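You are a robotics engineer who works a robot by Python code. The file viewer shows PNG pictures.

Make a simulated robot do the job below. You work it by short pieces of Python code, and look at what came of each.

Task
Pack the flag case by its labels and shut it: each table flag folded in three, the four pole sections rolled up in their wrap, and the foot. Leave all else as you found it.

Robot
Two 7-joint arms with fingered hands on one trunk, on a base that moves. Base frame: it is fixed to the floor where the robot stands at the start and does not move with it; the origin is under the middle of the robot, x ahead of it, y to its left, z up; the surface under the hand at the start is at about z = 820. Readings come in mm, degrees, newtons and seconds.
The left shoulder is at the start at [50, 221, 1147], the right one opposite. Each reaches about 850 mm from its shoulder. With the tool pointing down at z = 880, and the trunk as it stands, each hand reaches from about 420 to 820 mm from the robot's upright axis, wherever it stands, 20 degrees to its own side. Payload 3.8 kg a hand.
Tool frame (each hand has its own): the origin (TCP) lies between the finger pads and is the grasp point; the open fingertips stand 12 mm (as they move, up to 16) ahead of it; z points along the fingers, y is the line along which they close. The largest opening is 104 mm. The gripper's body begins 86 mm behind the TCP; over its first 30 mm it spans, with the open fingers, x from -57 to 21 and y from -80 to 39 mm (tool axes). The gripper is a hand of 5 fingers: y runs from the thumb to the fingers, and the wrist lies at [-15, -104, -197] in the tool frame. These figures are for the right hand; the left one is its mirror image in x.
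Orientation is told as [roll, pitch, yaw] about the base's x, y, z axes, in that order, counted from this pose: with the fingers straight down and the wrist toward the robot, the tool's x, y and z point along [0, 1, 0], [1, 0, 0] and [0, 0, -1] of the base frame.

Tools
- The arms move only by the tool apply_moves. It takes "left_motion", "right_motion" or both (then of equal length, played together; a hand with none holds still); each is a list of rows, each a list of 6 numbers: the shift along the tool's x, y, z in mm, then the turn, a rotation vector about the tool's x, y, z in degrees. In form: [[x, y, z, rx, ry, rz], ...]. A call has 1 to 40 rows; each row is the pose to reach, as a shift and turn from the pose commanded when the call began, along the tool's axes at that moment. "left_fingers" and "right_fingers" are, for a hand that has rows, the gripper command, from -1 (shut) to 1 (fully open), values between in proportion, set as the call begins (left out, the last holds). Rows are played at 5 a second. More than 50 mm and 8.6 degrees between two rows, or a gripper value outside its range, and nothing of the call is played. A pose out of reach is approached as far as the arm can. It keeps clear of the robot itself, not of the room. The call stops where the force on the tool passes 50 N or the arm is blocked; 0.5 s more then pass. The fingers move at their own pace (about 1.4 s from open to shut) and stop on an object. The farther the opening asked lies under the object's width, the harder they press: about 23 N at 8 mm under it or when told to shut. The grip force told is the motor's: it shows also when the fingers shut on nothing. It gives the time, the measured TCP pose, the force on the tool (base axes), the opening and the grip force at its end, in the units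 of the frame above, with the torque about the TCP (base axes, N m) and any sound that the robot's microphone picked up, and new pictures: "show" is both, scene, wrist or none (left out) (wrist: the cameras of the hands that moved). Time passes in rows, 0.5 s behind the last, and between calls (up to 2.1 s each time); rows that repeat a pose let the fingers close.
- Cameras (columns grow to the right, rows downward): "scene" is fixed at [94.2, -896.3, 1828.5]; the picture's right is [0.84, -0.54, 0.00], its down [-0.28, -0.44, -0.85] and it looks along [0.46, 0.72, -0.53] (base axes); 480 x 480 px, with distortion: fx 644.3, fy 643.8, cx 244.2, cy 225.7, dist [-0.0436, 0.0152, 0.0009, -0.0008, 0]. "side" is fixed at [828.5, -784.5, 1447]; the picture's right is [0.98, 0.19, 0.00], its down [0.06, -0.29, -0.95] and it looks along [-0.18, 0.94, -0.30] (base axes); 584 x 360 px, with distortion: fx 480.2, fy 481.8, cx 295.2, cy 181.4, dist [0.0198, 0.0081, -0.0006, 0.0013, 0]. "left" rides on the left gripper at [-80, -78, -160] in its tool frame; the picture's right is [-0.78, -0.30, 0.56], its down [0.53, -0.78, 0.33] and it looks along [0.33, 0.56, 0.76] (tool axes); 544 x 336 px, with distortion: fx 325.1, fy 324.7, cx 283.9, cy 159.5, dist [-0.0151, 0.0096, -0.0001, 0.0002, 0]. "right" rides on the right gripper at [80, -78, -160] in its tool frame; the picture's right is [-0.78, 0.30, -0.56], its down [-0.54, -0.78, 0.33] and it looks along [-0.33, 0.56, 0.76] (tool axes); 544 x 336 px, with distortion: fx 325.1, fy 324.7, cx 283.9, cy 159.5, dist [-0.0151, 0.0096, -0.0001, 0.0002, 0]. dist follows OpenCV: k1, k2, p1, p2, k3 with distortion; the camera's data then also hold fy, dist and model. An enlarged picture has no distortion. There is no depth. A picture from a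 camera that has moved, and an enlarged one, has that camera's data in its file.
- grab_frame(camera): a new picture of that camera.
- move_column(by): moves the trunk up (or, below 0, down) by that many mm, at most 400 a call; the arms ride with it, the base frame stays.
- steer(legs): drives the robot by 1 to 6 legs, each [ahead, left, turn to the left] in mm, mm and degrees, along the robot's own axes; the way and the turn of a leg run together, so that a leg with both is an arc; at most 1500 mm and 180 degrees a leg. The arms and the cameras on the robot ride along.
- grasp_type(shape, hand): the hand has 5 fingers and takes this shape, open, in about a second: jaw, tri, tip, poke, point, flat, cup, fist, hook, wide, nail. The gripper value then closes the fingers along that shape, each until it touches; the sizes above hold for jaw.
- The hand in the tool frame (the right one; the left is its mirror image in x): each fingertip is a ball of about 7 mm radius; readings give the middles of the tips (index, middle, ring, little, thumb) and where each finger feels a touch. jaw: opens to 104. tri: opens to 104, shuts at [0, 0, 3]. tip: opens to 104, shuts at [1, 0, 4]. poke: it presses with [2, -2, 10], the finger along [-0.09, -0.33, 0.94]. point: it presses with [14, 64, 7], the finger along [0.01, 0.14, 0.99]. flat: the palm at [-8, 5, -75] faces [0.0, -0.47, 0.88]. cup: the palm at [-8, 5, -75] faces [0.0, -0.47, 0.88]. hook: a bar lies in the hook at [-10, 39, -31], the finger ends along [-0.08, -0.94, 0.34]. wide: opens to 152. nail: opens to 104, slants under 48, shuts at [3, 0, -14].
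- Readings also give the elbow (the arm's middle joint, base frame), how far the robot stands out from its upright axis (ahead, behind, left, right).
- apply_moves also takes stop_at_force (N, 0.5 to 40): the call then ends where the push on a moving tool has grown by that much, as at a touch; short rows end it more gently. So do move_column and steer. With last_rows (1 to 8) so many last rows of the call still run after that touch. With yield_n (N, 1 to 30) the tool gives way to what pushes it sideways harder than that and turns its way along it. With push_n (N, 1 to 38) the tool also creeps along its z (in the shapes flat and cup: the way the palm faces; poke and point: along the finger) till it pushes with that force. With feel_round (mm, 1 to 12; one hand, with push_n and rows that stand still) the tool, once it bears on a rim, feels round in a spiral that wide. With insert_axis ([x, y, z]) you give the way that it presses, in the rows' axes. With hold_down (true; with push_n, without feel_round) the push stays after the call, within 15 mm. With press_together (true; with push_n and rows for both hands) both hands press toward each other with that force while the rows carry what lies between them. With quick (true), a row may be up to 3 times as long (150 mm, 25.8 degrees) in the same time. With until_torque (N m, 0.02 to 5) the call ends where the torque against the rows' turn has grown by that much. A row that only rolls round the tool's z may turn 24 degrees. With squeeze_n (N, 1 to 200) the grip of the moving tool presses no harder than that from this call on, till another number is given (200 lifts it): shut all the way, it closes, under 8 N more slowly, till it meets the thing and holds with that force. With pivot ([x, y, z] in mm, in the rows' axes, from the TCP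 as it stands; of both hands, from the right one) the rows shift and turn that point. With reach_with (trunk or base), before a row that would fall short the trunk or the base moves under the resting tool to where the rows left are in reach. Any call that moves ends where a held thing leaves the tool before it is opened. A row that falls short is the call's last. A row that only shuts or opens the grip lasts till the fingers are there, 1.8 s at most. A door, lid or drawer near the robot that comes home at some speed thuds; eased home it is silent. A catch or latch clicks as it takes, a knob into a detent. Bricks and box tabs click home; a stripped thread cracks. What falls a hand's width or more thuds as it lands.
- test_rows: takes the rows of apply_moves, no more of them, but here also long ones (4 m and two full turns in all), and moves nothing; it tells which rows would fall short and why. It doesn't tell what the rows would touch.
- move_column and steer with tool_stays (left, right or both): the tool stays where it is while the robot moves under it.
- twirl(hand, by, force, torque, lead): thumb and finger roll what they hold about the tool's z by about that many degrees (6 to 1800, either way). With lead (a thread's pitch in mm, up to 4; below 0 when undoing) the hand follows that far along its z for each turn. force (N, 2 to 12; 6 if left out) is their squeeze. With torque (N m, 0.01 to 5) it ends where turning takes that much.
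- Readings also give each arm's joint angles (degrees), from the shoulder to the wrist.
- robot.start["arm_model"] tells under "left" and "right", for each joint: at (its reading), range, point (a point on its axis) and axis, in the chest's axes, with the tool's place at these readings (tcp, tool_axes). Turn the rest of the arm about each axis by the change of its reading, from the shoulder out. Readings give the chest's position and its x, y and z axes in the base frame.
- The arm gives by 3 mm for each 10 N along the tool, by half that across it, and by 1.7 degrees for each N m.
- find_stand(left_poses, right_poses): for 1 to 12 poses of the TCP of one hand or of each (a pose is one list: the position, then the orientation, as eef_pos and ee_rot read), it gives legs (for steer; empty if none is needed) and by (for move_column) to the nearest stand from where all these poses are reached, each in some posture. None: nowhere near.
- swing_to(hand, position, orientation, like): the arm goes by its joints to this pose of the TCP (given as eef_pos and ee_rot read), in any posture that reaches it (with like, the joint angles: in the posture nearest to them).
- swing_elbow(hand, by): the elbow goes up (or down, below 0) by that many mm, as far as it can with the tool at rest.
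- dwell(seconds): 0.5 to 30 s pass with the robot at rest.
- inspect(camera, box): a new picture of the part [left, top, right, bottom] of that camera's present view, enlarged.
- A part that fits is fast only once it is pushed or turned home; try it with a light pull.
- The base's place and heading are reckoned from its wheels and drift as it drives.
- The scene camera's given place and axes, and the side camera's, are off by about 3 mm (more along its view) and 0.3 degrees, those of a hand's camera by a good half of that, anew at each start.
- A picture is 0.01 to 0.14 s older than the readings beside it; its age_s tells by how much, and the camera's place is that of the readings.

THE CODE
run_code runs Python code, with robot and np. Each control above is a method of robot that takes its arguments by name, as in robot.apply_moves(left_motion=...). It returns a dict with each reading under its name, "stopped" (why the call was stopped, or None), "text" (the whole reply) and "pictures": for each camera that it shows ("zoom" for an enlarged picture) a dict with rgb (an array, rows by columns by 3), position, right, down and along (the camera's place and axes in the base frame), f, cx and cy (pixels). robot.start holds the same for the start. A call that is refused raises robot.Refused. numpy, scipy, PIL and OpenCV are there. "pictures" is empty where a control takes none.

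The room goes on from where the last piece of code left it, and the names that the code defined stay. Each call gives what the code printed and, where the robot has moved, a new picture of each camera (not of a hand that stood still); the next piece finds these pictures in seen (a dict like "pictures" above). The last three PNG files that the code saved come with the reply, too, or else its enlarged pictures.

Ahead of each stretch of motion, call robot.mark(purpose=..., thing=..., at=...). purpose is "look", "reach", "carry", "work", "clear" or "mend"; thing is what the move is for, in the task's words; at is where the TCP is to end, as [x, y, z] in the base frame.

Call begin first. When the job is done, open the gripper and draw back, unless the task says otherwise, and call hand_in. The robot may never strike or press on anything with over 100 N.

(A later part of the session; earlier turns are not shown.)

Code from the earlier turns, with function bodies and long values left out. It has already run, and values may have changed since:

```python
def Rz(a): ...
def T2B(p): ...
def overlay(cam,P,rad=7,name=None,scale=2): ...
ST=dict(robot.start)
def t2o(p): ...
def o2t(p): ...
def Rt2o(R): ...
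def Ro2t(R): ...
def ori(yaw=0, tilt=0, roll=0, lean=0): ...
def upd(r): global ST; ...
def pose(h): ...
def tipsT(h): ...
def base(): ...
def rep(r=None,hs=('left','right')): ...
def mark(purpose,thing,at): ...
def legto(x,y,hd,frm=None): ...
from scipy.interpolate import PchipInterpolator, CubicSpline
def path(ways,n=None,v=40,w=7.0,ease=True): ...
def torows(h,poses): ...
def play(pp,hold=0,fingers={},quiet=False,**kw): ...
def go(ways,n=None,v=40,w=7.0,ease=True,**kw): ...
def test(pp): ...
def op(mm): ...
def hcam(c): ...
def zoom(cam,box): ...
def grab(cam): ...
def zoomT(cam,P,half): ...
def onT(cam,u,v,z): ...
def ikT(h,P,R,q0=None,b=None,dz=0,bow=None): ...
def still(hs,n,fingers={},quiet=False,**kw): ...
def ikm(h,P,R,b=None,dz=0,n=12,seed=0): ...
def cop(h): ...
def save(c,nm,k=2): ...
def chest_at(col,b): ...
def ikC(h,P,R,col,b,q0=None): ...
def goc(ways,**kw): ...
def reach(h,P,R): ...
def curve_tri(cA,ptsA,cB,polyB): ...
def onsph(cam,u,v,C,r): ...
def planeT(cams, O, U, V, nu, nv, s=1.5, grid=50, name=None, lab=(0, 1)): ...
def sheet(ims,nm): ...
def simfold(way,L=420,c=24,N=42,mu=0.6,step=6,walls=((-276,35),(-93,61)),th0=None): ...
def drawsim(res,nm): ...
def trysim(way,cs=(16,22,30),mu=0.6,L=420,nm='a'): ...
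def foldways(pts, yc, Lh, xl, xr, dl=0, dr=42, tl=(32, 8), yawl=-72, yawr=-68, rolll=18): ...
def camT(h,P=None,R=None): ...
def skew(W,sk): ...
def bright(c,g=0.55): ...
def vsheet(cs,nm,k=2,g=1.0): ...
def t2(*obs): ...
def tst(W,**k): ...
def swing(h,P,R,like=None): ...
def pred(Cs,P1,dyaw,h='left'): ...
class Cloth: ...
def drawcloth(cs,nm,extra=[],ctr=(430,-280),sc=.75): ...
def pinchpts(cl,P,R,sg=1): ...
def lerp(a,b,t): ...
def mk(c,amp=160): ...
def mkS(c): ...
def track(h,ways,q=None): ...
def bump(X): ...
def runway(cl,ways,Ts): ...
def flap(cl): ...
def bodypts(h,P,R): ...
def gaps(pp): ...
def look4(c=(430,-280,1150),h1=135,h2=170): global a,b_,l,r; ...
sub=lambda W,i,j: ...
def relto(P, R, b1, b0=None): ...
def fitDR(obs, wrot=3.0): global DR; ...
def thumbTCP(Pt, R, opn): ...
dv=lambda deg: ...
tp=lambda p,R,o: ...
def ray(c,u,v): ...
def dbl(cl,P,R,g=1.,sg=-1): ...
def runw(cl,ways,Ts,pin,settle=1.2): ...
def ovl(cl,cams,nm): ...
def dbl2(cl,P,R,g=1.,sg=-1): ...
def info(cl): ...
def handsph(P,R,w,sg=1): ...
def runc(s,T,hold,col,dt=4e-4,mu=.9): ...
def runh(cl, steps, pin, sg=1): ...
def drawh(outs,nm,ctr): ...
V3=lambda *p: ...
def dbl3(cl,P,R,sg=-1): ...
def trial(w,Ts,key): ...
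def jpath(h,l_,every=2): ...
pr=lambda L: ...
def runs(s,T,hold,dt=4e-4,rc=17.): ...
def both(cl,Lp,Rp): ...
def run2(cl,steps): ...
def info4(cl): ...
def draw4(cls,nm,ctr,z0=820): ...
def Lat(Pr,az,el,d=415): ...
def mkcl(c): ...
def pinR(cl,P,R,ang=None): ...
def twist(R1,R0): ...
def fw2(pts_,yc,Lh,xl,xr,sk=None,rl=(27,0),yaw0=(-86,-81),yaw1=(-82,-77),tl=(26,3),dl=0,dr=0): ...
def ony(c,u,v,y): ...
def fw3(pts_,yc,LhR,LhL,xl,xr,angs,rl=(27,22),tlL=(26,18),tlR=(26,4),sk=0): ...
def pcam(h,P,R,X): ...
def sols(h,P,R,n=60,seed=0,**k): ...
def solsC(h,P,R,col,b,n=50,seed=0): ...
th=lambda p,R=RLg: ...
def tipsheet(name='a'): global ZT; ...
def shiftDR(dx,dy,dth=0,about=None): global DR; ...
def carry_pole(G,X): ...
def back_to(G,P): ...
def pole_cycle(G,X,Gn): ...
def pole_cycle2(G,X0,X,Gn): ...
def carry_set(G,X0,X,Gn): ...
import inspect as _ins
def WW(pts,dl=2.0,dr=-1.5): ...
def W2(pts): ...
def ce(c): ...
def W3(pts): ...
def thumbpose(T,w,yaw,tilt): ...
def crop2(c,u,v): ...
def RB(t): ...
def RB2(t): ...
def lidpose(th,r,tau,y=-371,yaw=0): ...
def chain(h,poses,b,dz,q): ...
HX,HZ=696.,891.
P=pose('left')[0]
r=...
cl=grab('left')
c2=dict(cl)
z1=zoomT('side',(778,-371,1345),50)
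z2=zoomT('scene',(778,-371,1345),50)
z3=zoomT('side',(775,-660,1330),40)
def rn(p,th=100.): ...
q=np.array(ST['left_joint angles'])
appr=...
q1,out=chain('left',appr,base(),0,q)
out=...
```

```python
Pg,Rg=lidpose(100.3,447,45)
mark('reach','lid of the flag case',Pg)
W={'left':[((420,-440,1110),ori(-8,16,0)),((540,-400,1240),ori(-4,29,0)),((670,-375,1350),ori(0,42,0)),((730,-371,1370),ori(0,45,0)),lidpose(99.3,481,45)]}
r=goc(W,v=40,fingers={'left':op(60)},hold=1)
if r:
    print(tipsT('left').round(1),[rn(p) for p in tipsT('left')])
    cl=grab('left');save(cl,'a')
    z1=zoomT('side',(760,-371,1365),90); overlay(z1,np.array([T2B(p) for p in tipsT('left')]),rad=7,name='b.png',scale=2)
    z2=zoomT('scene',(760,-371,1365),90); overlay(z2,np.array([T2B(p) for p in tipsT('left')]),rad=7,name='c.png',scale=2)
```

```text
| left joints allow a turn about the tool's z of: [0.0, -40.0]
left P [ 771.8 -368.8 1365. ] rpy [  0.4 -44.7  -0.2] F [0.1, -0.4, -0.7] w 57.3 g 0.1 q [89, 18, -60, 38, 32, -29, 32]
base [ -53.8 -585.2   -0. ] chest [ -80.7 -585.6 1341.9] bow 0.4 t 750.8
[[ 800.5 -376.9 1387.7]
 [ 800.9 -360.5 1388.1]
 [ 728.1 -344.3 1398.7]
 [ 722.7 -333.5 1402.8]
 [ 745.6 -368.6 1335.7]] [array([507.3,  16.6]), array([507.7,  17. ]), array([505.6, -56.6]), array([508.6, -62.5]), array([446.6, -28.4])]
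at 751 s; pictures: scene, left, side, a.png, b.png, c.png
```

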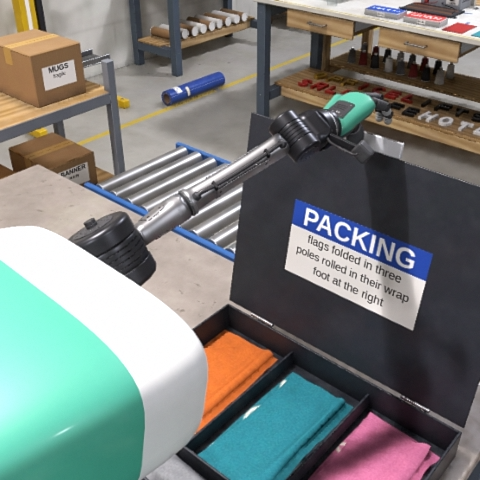

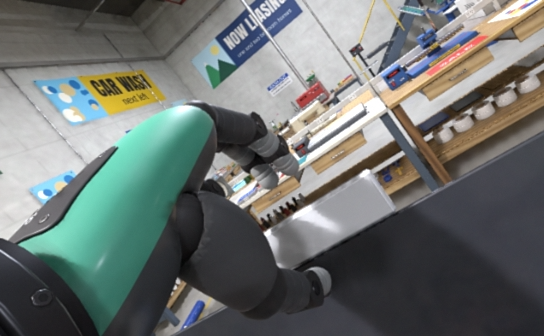

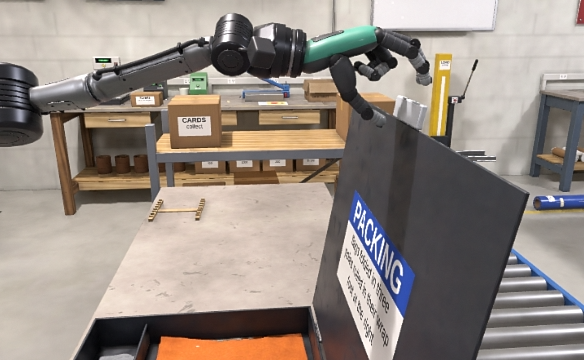

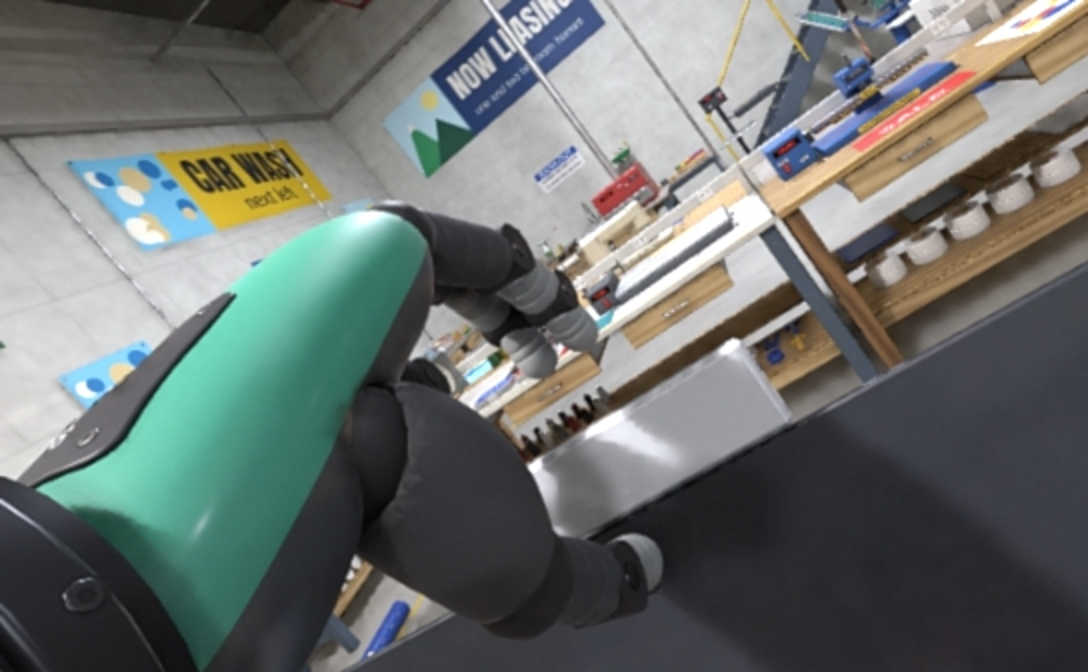

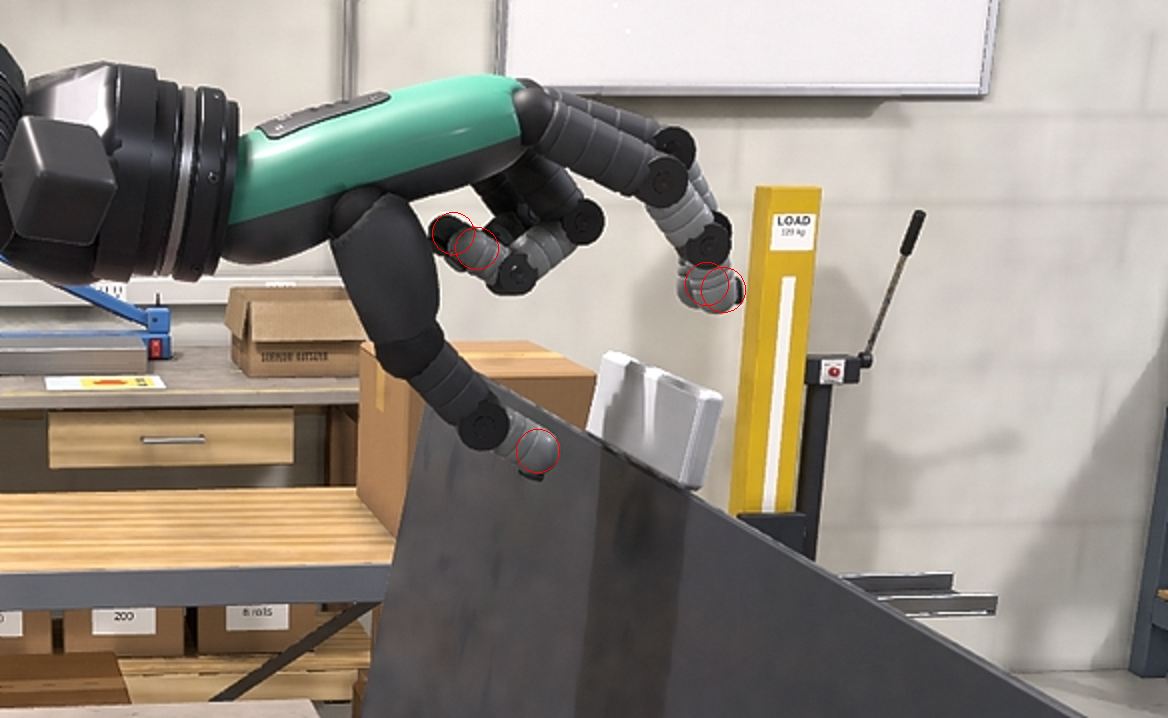

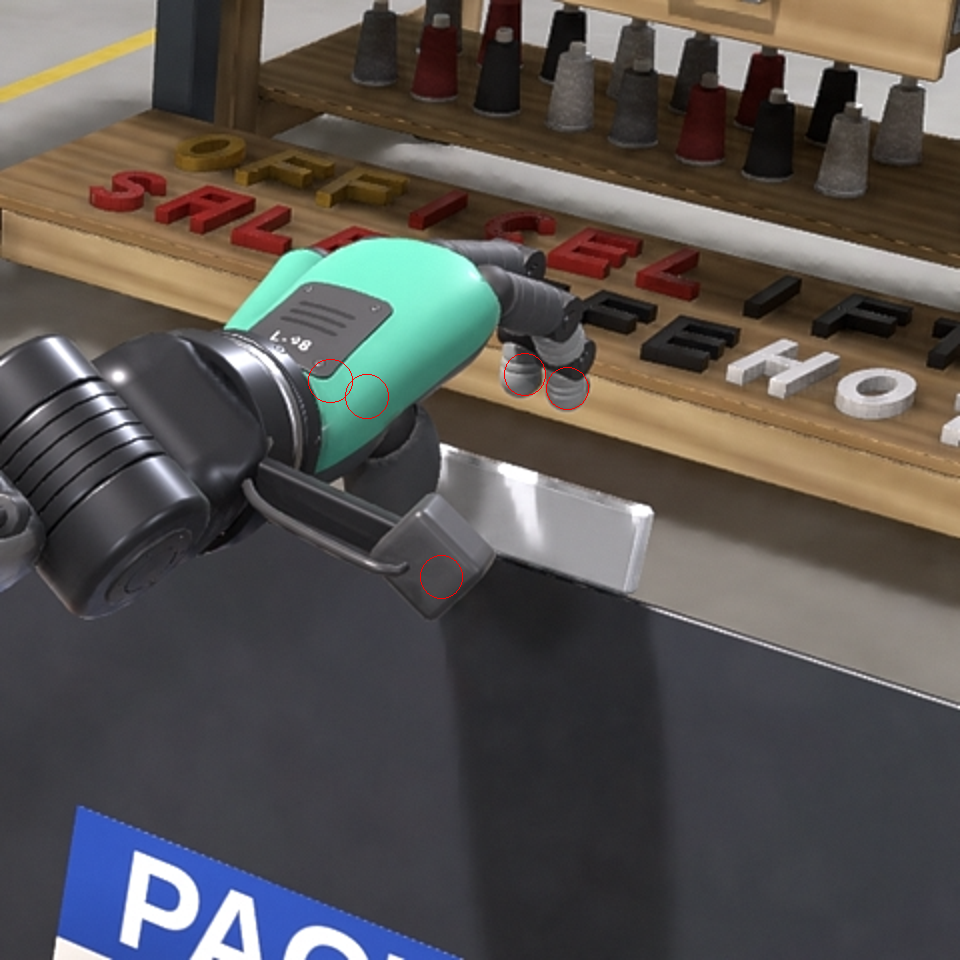

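```python
Pg,Rg=lidpose(100.25,447,45)
r=goc({'left':[lidpose(100.1,468,45),(Pg,Rg)]},v=10,hold=1)
if r and not r['stopped']:
    r=still(['left'],2,fingers={'left':op(36)})
    print([rn(p) for p in tipsT('left')])
    cl=grab('left');save(cl,'a')
    z1=zoomT('side',(760,-371,1345),90); overlay(z1,np.array([T2B(p) for p in tipsT('left')]),rad=7,name='b.png',scale=2)
```

```text
| left joints allow a turn about the tool's z of: [0.0, -40.0]
left P [ 776.5 -371.4 1330.7] rpy [ -0.3 -45.1   0.8] F [0.2, -0.6, -0.5] w 57.3 g 0.1 q [86, 18, -60, 38, 26, -27, 37]
base [ -53.8 -585.2   -0. ] chest [ -80.5 -586.  1341.9] bow 0.4 t 752.3
  | left_mean force: [0.26, 0.45, 1.82]
  | left_touch: [[-10.3, 27.8, -14.3], -, -, -, [0.9, -18.2, 8.3]]
  | right_mean force: [-0.03, -0.32, 0.0]
  | left joints allow a turn about the tool's z of: [0.0, -40.0]
left P [ 776.5 -372.2 1333. ] rpy [ -0.  -45.    0.2] F [0.4, -0.3, 2.1] w 34.8 g 0.9 q [86, 18, -60, 37, 28, -26, 36]
base [ -53.8 -585.2   -0. ] chest [ -80.3 -585.9 1341.9] bow 0.4 t 753.8
[array([466.9,  20.3]), array([467.1,  19.1]), array([479.6, -51.8]), array([483.1, -57.5]), array([430.6,  -8.1])]
at 754 s; pictures: scene, left, side, a.png, b.png
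```

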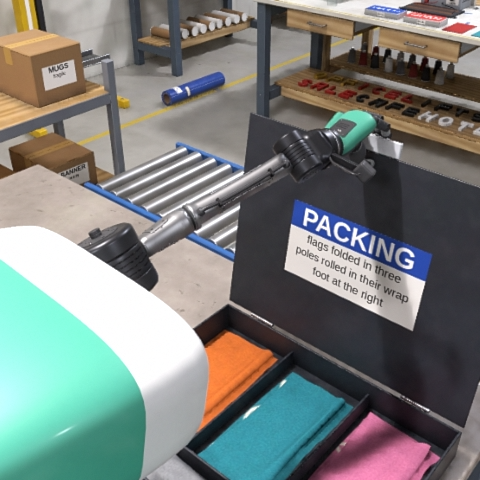

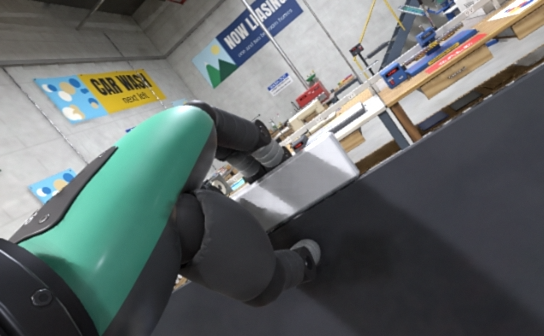

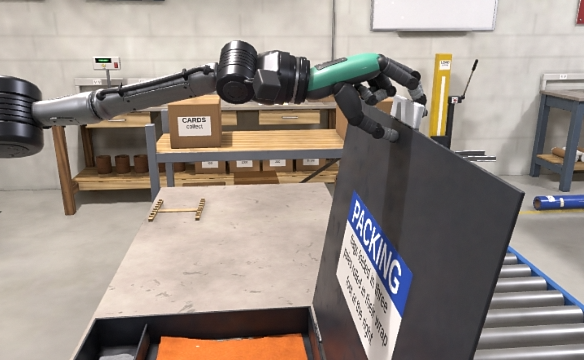

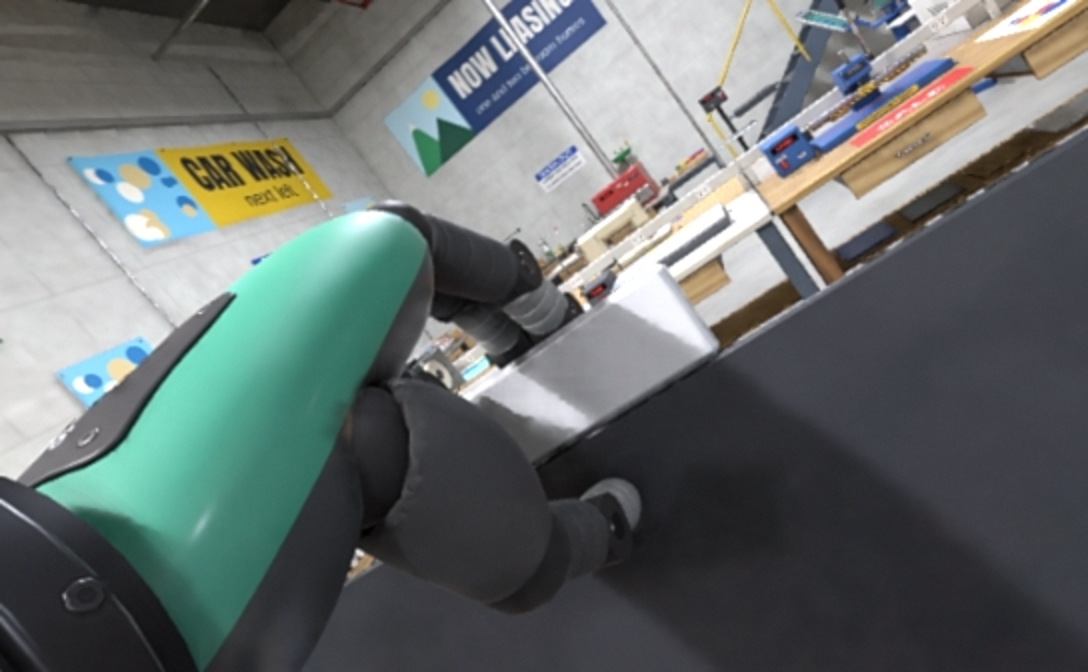

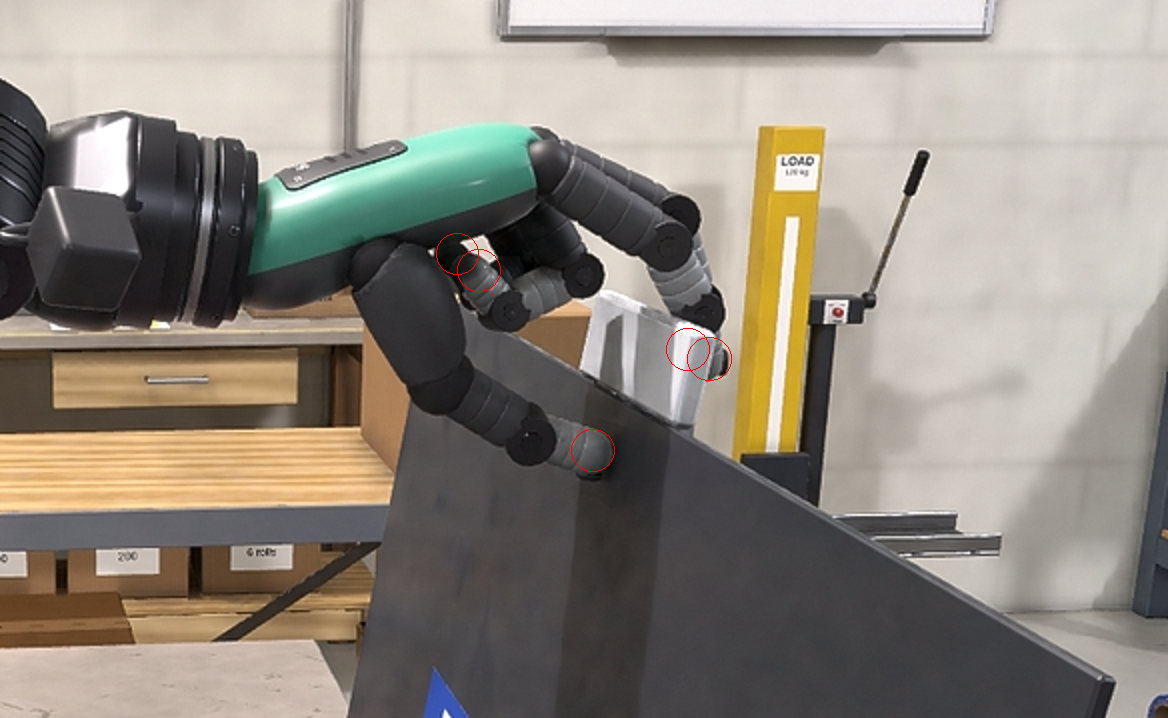

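```python
P=pose('left')[0]
mark('work','lid of the flag case',(P[0]-160,P[1],P[2]))
r=upd(robot.steer(legs=[[-160,0,0]],stop_at_force=12)); rep(r,['left','right'])
T=tipsT('left');print(T.round(1))
cl=grab('left');save(cl,'a')
Pn=pose('left')[0]
z1=zoomT('side',Pn+[-15,0,10],90); overlay(z1,np.array([T2B(p) for p in T]),rad=7,name='b.png',scale=2)
z2=zoomT('scene',Pn+[-15,0,10],90); overlay(z2,np.array([T2B(p) for p in T]),rad=7,name='c.png',scale=2)
```

```text
STOPPED stopped in leg 1: the held thing left the tool; the commanded pose is now the measured one
  | left_touch: [[-9.8, 28.1, -16.3], -, -, -, -]
  | stopped in leg 1: the held thing left the tool; the commanded pose is now the measured one
left P [ 772.8 -372.4 1331.4] rpy [ -0.  -45.2   0.2] F [-0.2, -0.1, 0.1] w 35.6 g 0.0 q [86, 18, -60, 37, 28, -26, 36]
right P [ 285.7 -951.5 1009.9] rpy [  0.3  -0.1 -22.1] F [-0.3, -0.3, -0.5] w 32.3 g 0.0 q [26, 101, -58, 136, 29, -52, 90]
base [ -53.4 -583.     0.1] chest [ -83.4 -586.  1341.6] bow 0.3 t 755.8
[[ 793.7 -381.1 1346.3]
 [ 793.5 -363.9 1347. ]
 [ 728.1 -347.2 1366.5]
 [ 721.6 -335.8 1369.3]
 [ 755.7 -372.6 1309.6]]
at 756 s; pictures: scene, right, left, side, a.png, b.png, c.png
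```

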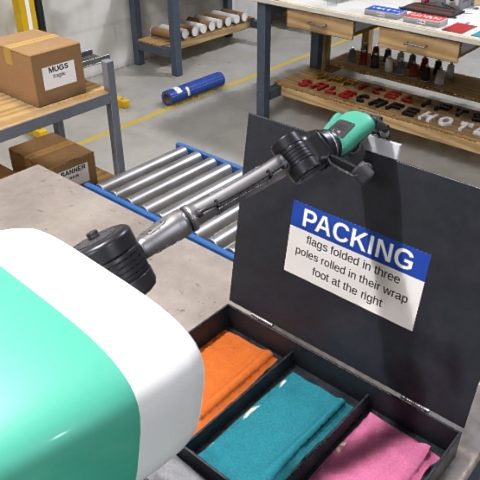

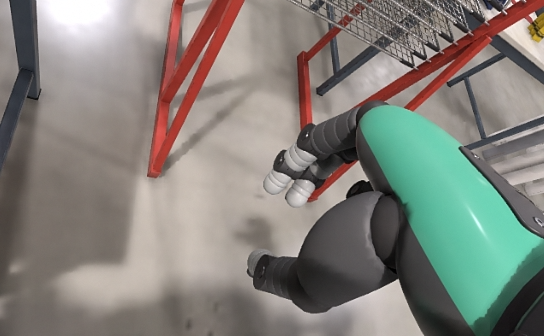

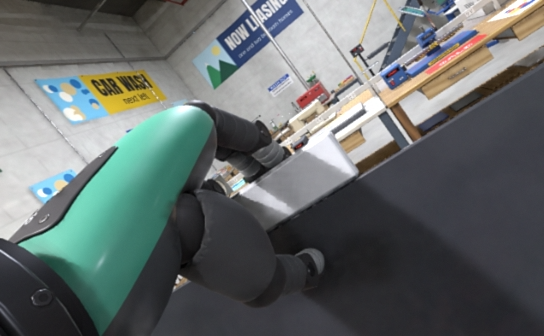

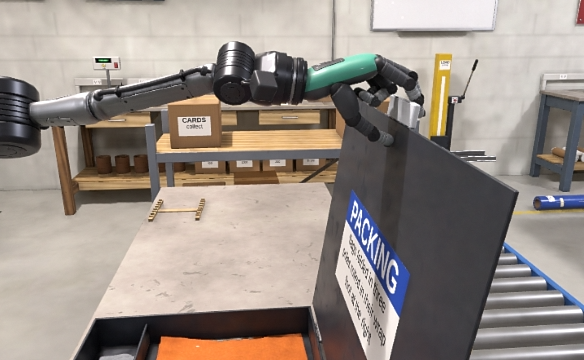

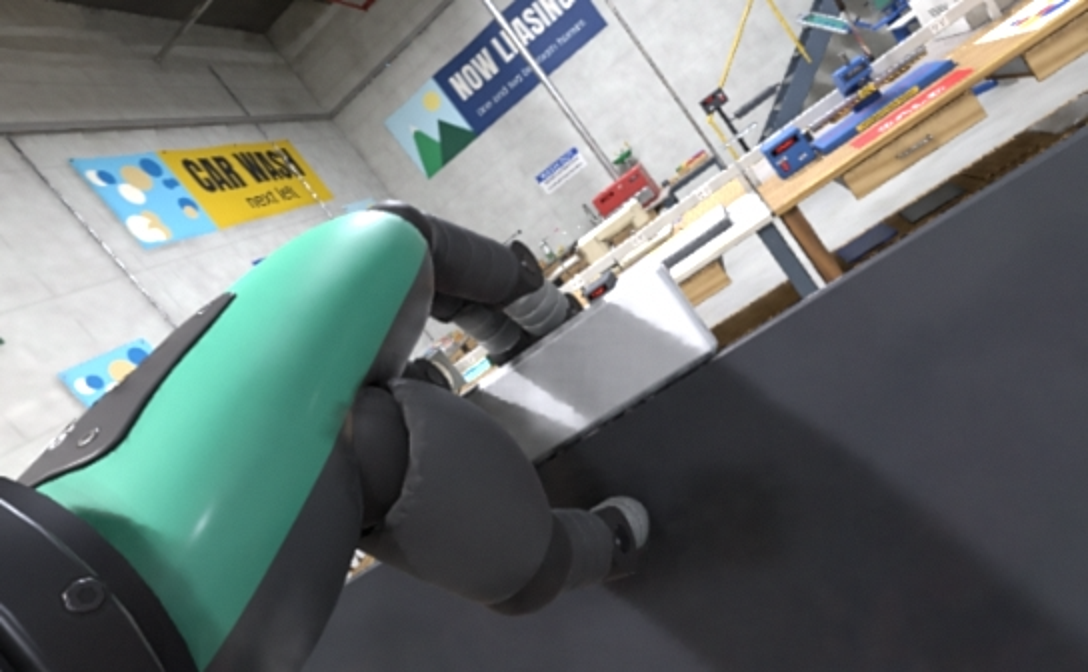

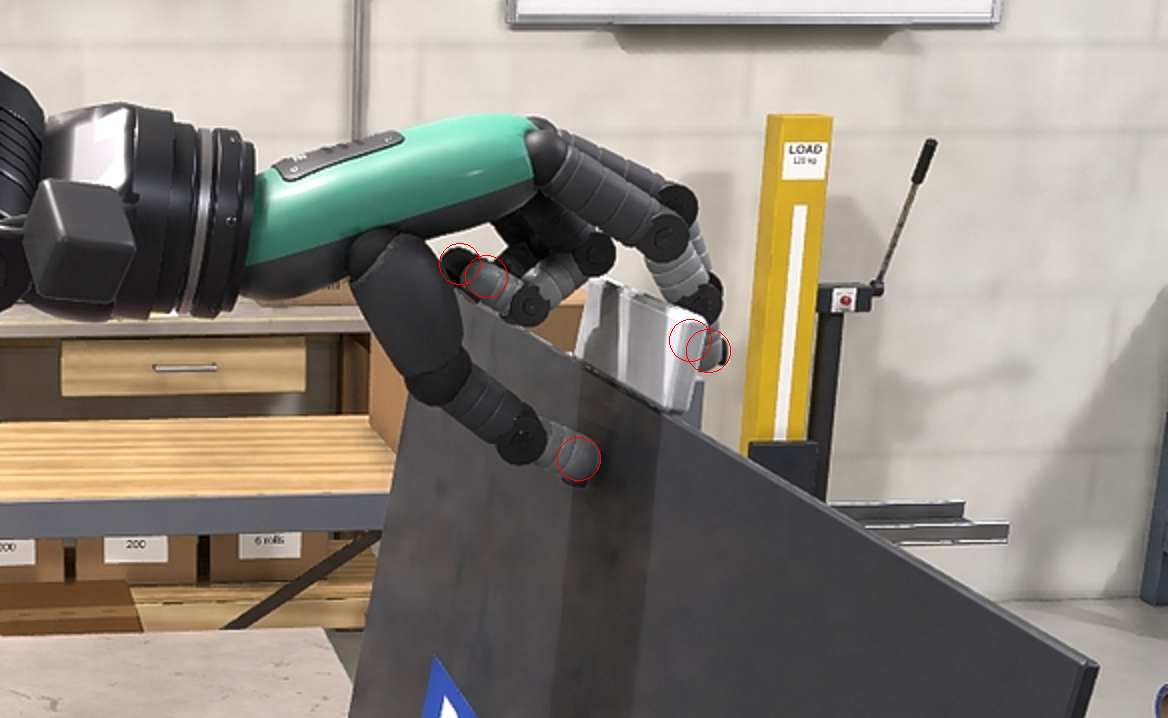

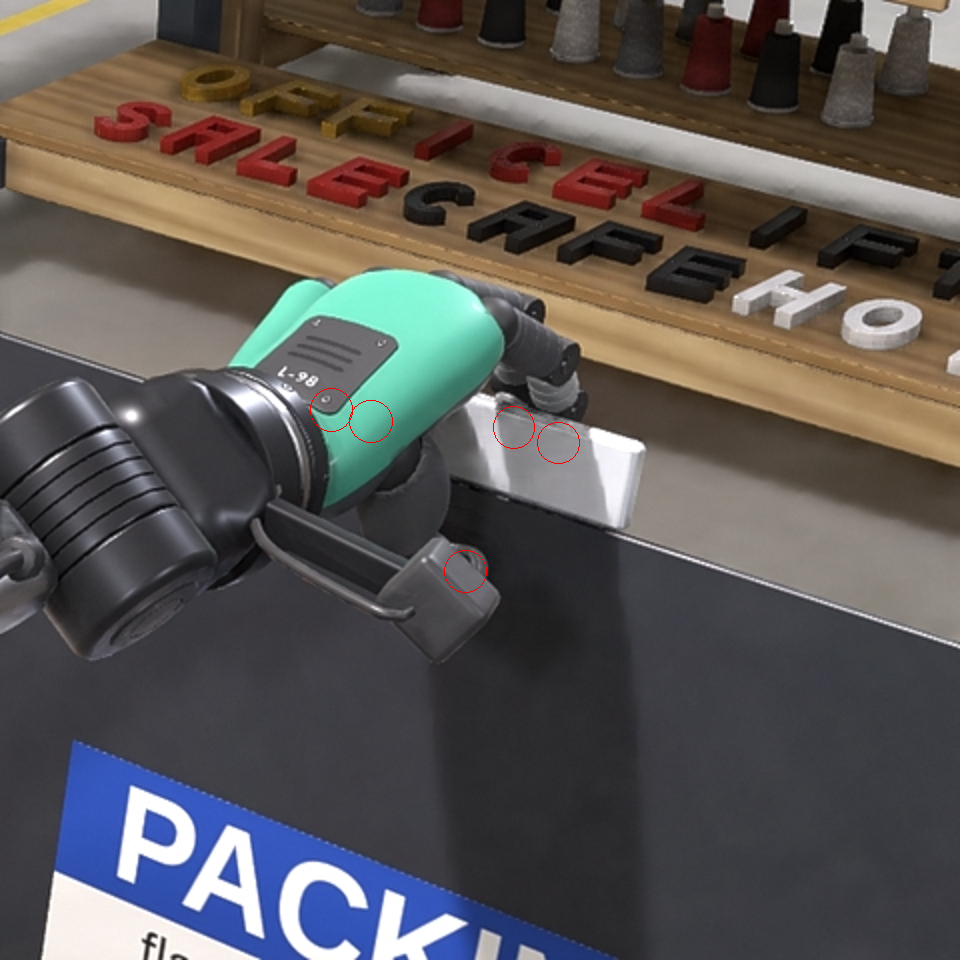

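```python
r=upd(robot.steer(legs=[[-158,0,0]],stop_at_force=12)); rep(r,['left','right'])
def lidlook():
    global cl,z1,z2
    T=tipsT('left');print(T.round(1))
    cl=grab('left');save(cl,'a')
    Pn=pose('left')[0]
    try:
        z1=zoomT('side',Pn+[-15,0,10],90); overlay(z1,np.array([T2B(p) for p in T]),rad=7,name='b.png',scale=2)
    except Exception as e: print(e)
    try:
        z2=zoomT('scene',Pn+[-15,0,10],90); overlay(z2,np.array([T2B(p) for p in T]),rad=7,name='c.png',scale=2)
    except Exception as e: print(e)
lidlook()
```

```text
| left_touch: [-, -, [27.0, 5.4, -30.0], -, -]
left P [ 611.2 -372.  1333.2] rpy [  0.1 -45.2   0.2] F [-0.1, 0.6, 1.4] w 35.2 g 0.0 q [86, 18, -60, 38, 27, -26, 36]
right P [ 124.2 -949.9 1011.1] rpy [  0.2  -0.1 -21.9] F [0.2, 0.4, -0.3] w 32.3 g 0.0 q [26, 101, -58, 136, 29, -52, 90]
base [-216.1 -584.5    0.3] chest [-245.5 -585.8 1341.1] bow 0.4 t 761.7
[[ 632.  -380.6 1348. ]
 [ 631.8 -363.4 1348.8]
 [ 566.4 -346.9 1368.3]
 [ 559.9 -335.4 1371.2]
 [ 594.1 -372.1 1311.4]]
at 762 s; pictures: scene, right, left, side, a.png, b.png, c.png
```

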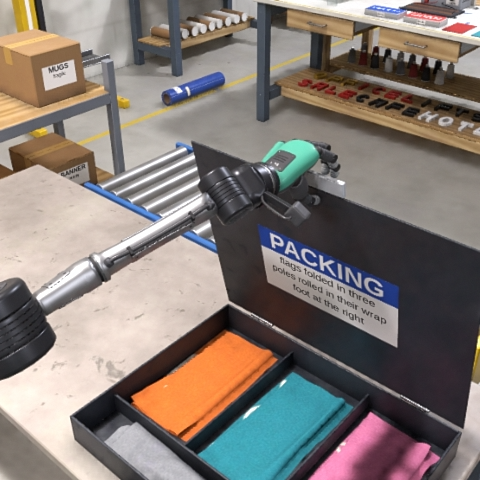

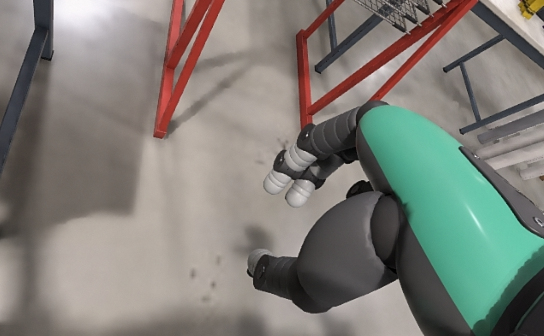

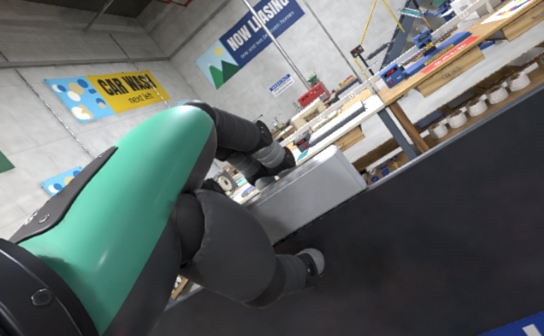

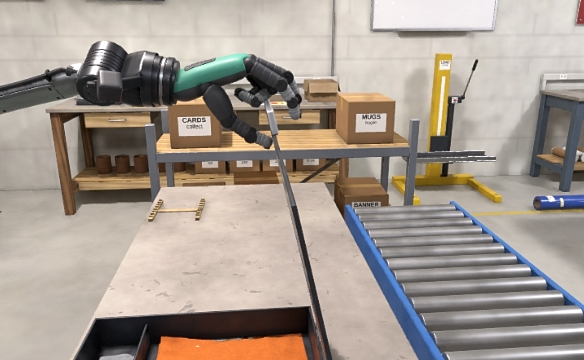

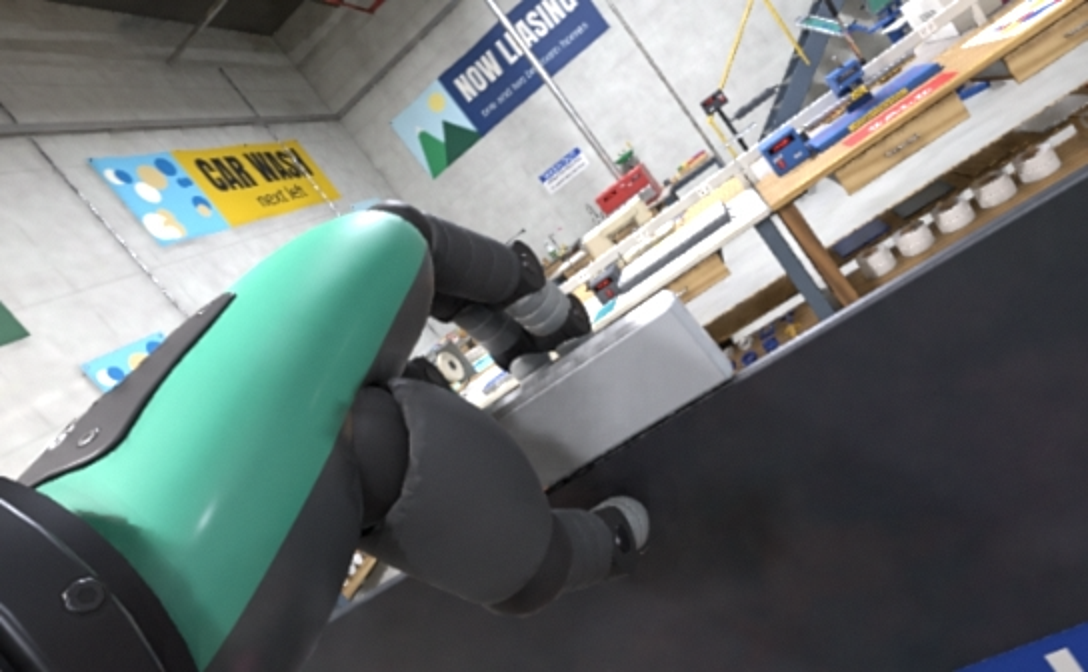

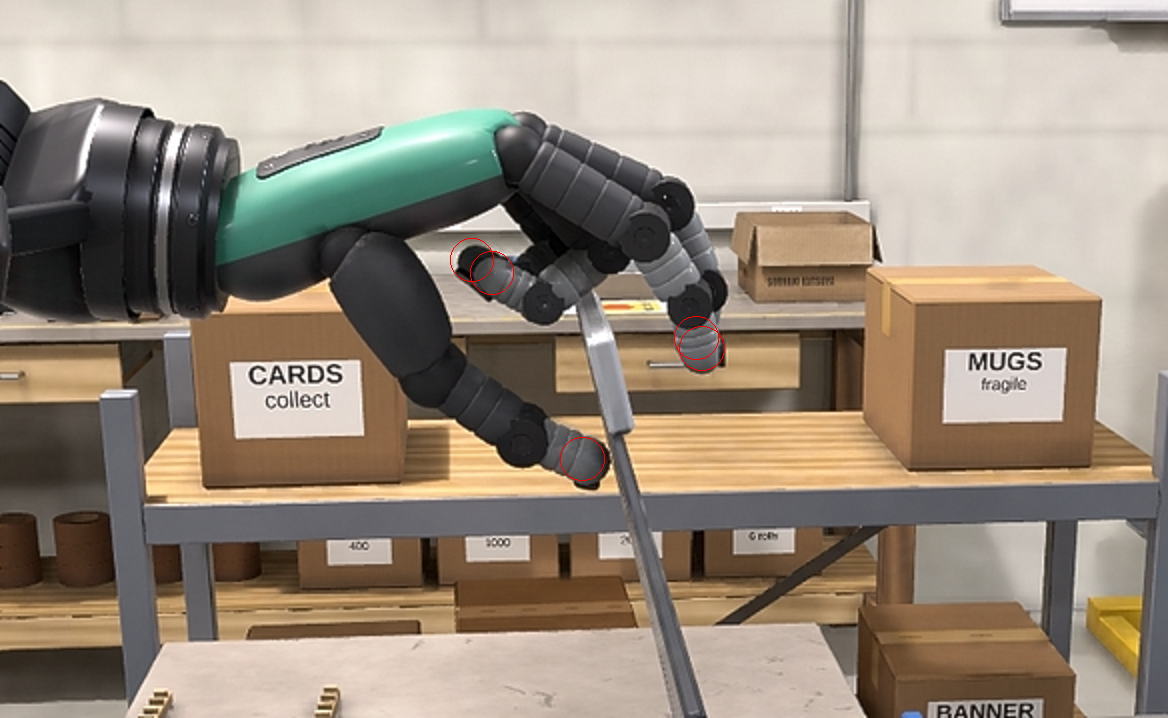

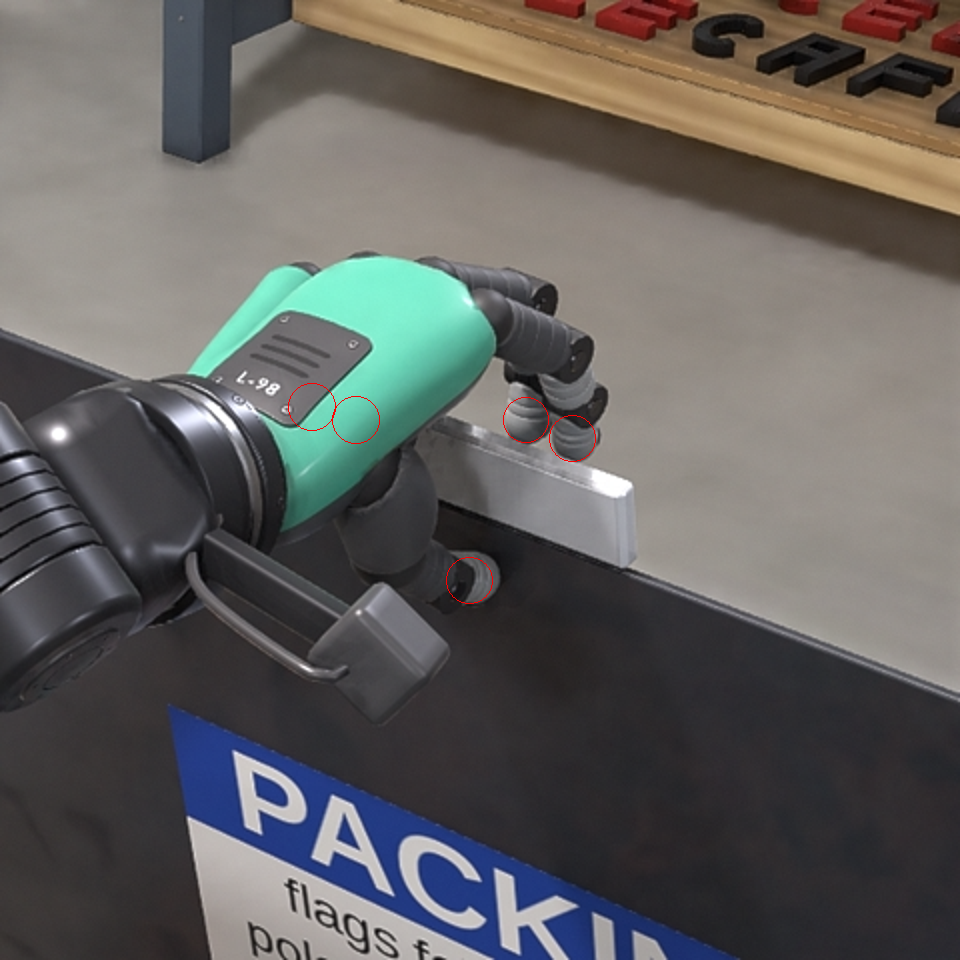

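```python
def thumbarc(th,rt,tau,w=35.3,n=-6.):
    t=np.radians(th)
    T=np.array([HX-rt*np.cos(t)+n*np.sin(t),-371.5,HZ+rt*np.sin(t)+n*np.cos(t)])
    return thumbpose(T,w,0,tau)
kn=np.array([(77.4,433,45),(70,446,42.5),(62,458,40.5),(54,463,40),(45,464,41),(35,464,44),(25,464,48),(15,464,53),(7,464,57),(0,464,60)])
f_r=PchipInterpolator(kn[::-1,0],kn[::-1,1]);f_t=PchipInterpolator(kn[::-1,0],kn[::-1,2])
print(thumbarc(77.4,433,45,n=-7.5)[0].round(1),pose('left')[0].round(1))
ways=[thumbarc(th,float(f_r(th)),float(f_t(th))) for th in np.linspace(74,8,23)]
W={'left':ways}
pp=path(W,v=22);print(len(pp['left']))
t=robot.test_rows(left_motion=torows('left',pp['left']));print(t['text'][:500])
q2,out=chain('left',ways[::3]+[thumbarc(0,464,60),thumbarc(-2.5,470,60)],base(),0,np.array(ST['left_joint angles']))
for o in out: print(o)
print(gaps(pp) if False else '')
```

```text
[ 610.4 -371.5 1331.3] [ 611.2 -372.  1333.2]
28
every row is in reach
left fingertips at the last pose, as now bent (base frame): [[379.0, -267.0, 990.0], [373.0, -250.0, 990.0], [304.0, -258.0, 996.0], [294.0, -249.0, 998.0], [348.0, -268.0, 947.0]]
([82, 25, -58, 52, 25, -34, 39], np.float64(0.0), np.float64(0.0), [69, -265, 1316])
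([74, 37, -55, 79, 23, -47, 45], np.float64(0.0), np.float64(0.0), [36, -207, 1288])
([65, 47, -53, 98, 20, -54, 53], np.float64(0.0), np.float64(0.0), [-3, -166, 1267])
([54, 56, -51, 113, 12, -55, 62], np.float64(0.0), np.float64(0.0), [-47, -136, 1248])
([40, 62, -48, 123, -3, -54, 73], np.float64(0.0), np.float64(0.0), [-92, -118, 1231])
([22, 63, -45, 127, -24, -52, 85], np.float64(0.0), np.float64(0.0), [-133, -113, 1209])
([5, 59, -41, 123, -49, -50, 98], np.float64(0.0), np.float64(0.0), [-171, -125, 1175])
([-4, 51, -41, 112, -75, -48, 114], np.float64(0.0), np.float64(0.0), [-199, -151, 1140])
([4, 44, -57, 90, -93, -59, 135], np.float64(0.0), np.float64(0.0), [-175, -180, 1115])
([7, 43, -62, 85, -93, -62, 138], np.float64(0.0), np.float64(0.0), [-165, -185, 1112])
at 762 s; pictures: scene, side
```

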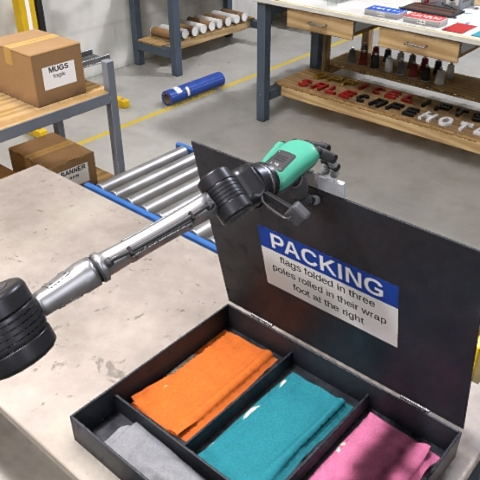

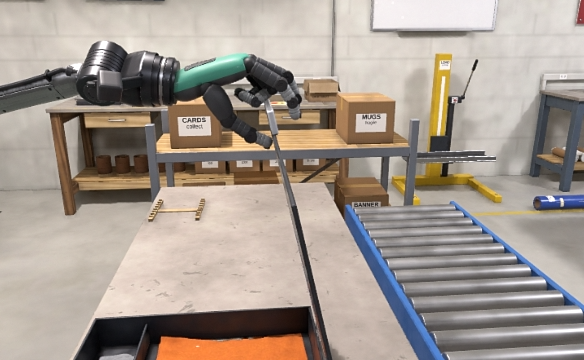

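```python
za=zoom('scene',[60,300,300,480]); save(za,'a',2)
zb=zoom('scene',[230,320,470,480]); save(zb,'b',2)
zc=zoom('side',[60,290,340,360]); save(zc,'c',2)
```

```text
at 762 s; pictures: a.png, b.png, c.png
```

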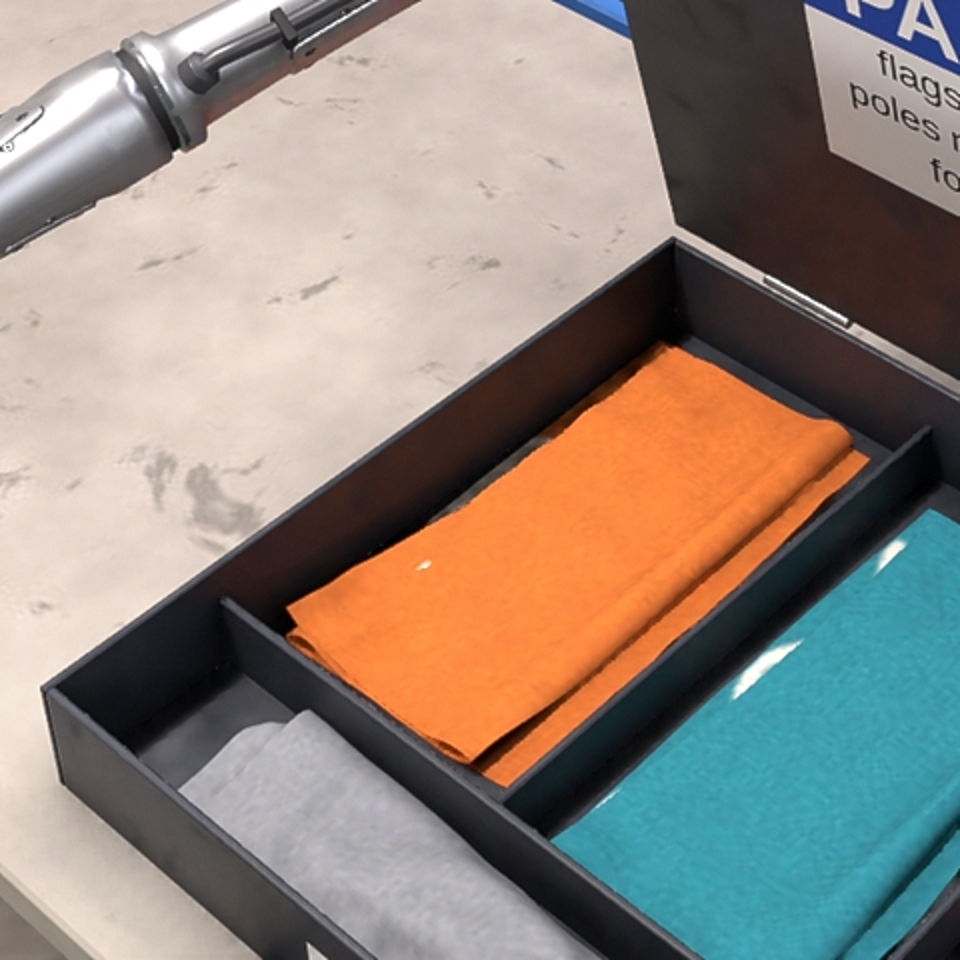

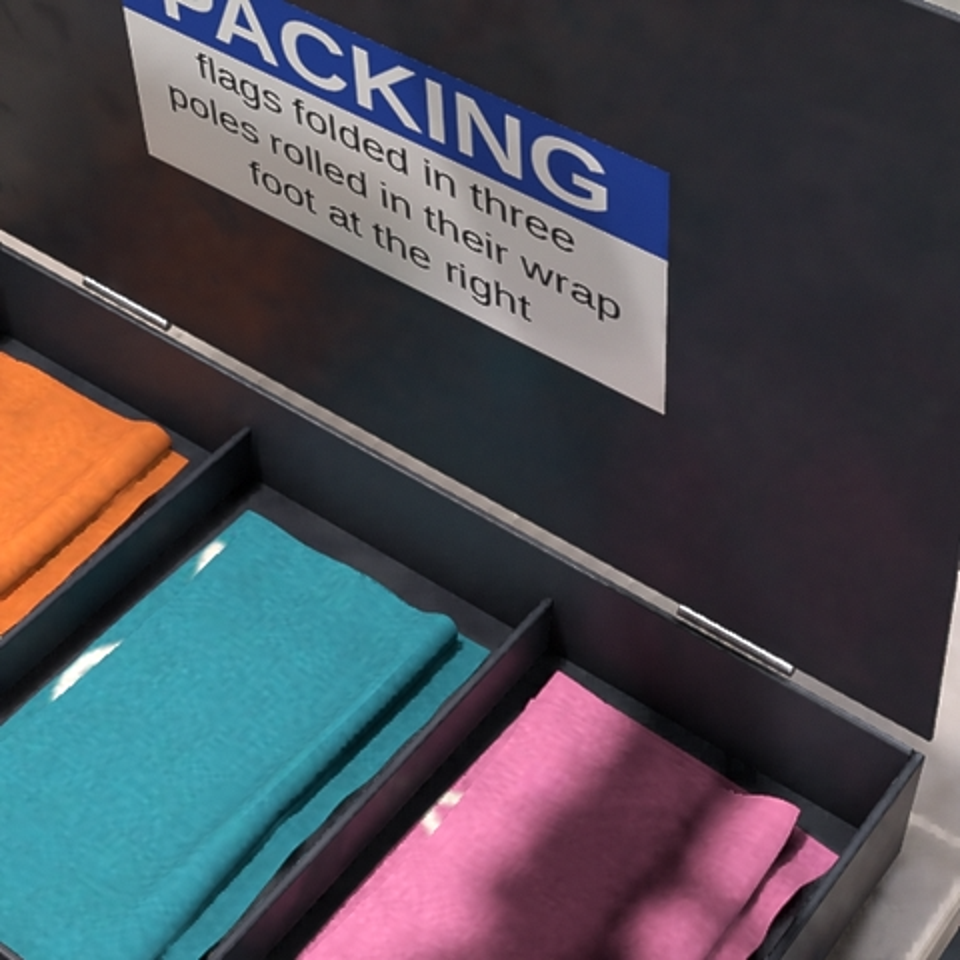

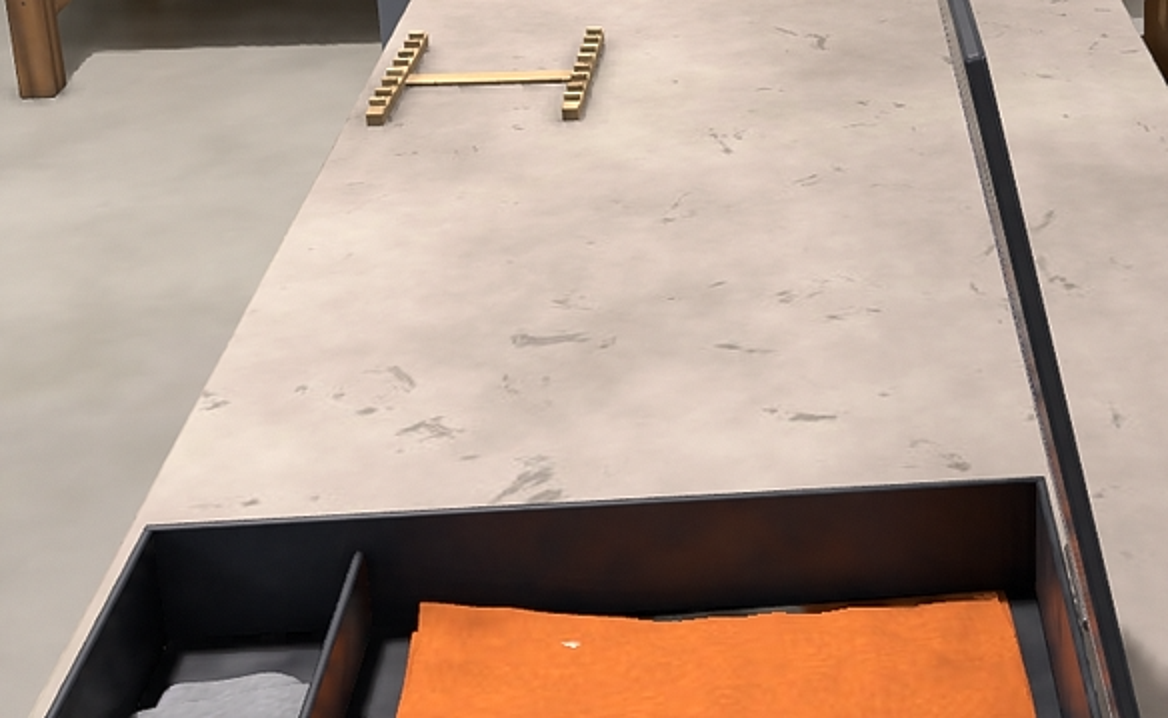

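```python
mark('work','lid of the flag case',thumbarc(0,464,60)[0])
r=play(pp,hold=1)
lidlook()
```

```text
| left_touch: [-, -, -, -, [0.2, -22.8, -8.6]]
  | left joints allow a turn about the tool's z of: [290.0, -170.0]
left P [ 249.  -371.5  970.8] rpy [  0.2 -56.5  -0.3] F [-1.3, 0.7, -1.2] w 36.7 g 0.0 q [17, 57, -70, 107, -73, -62, 124]
base [-215.9 -584.5    0.3] chest [-245.2 -585.8 1342.2] bow 0.4 t 767.6
[[ 266.5 -380.3  989.4]
 [ 266.3 -363.1  990.1]
 [ 198.4 -346.1  996.5]
 [ 191.6 -334.6  998.1]
 [ 237.4 -371.4  946.9]]
at 768 s; pictures: scene, left, side, a.png, b.png, c.png
```

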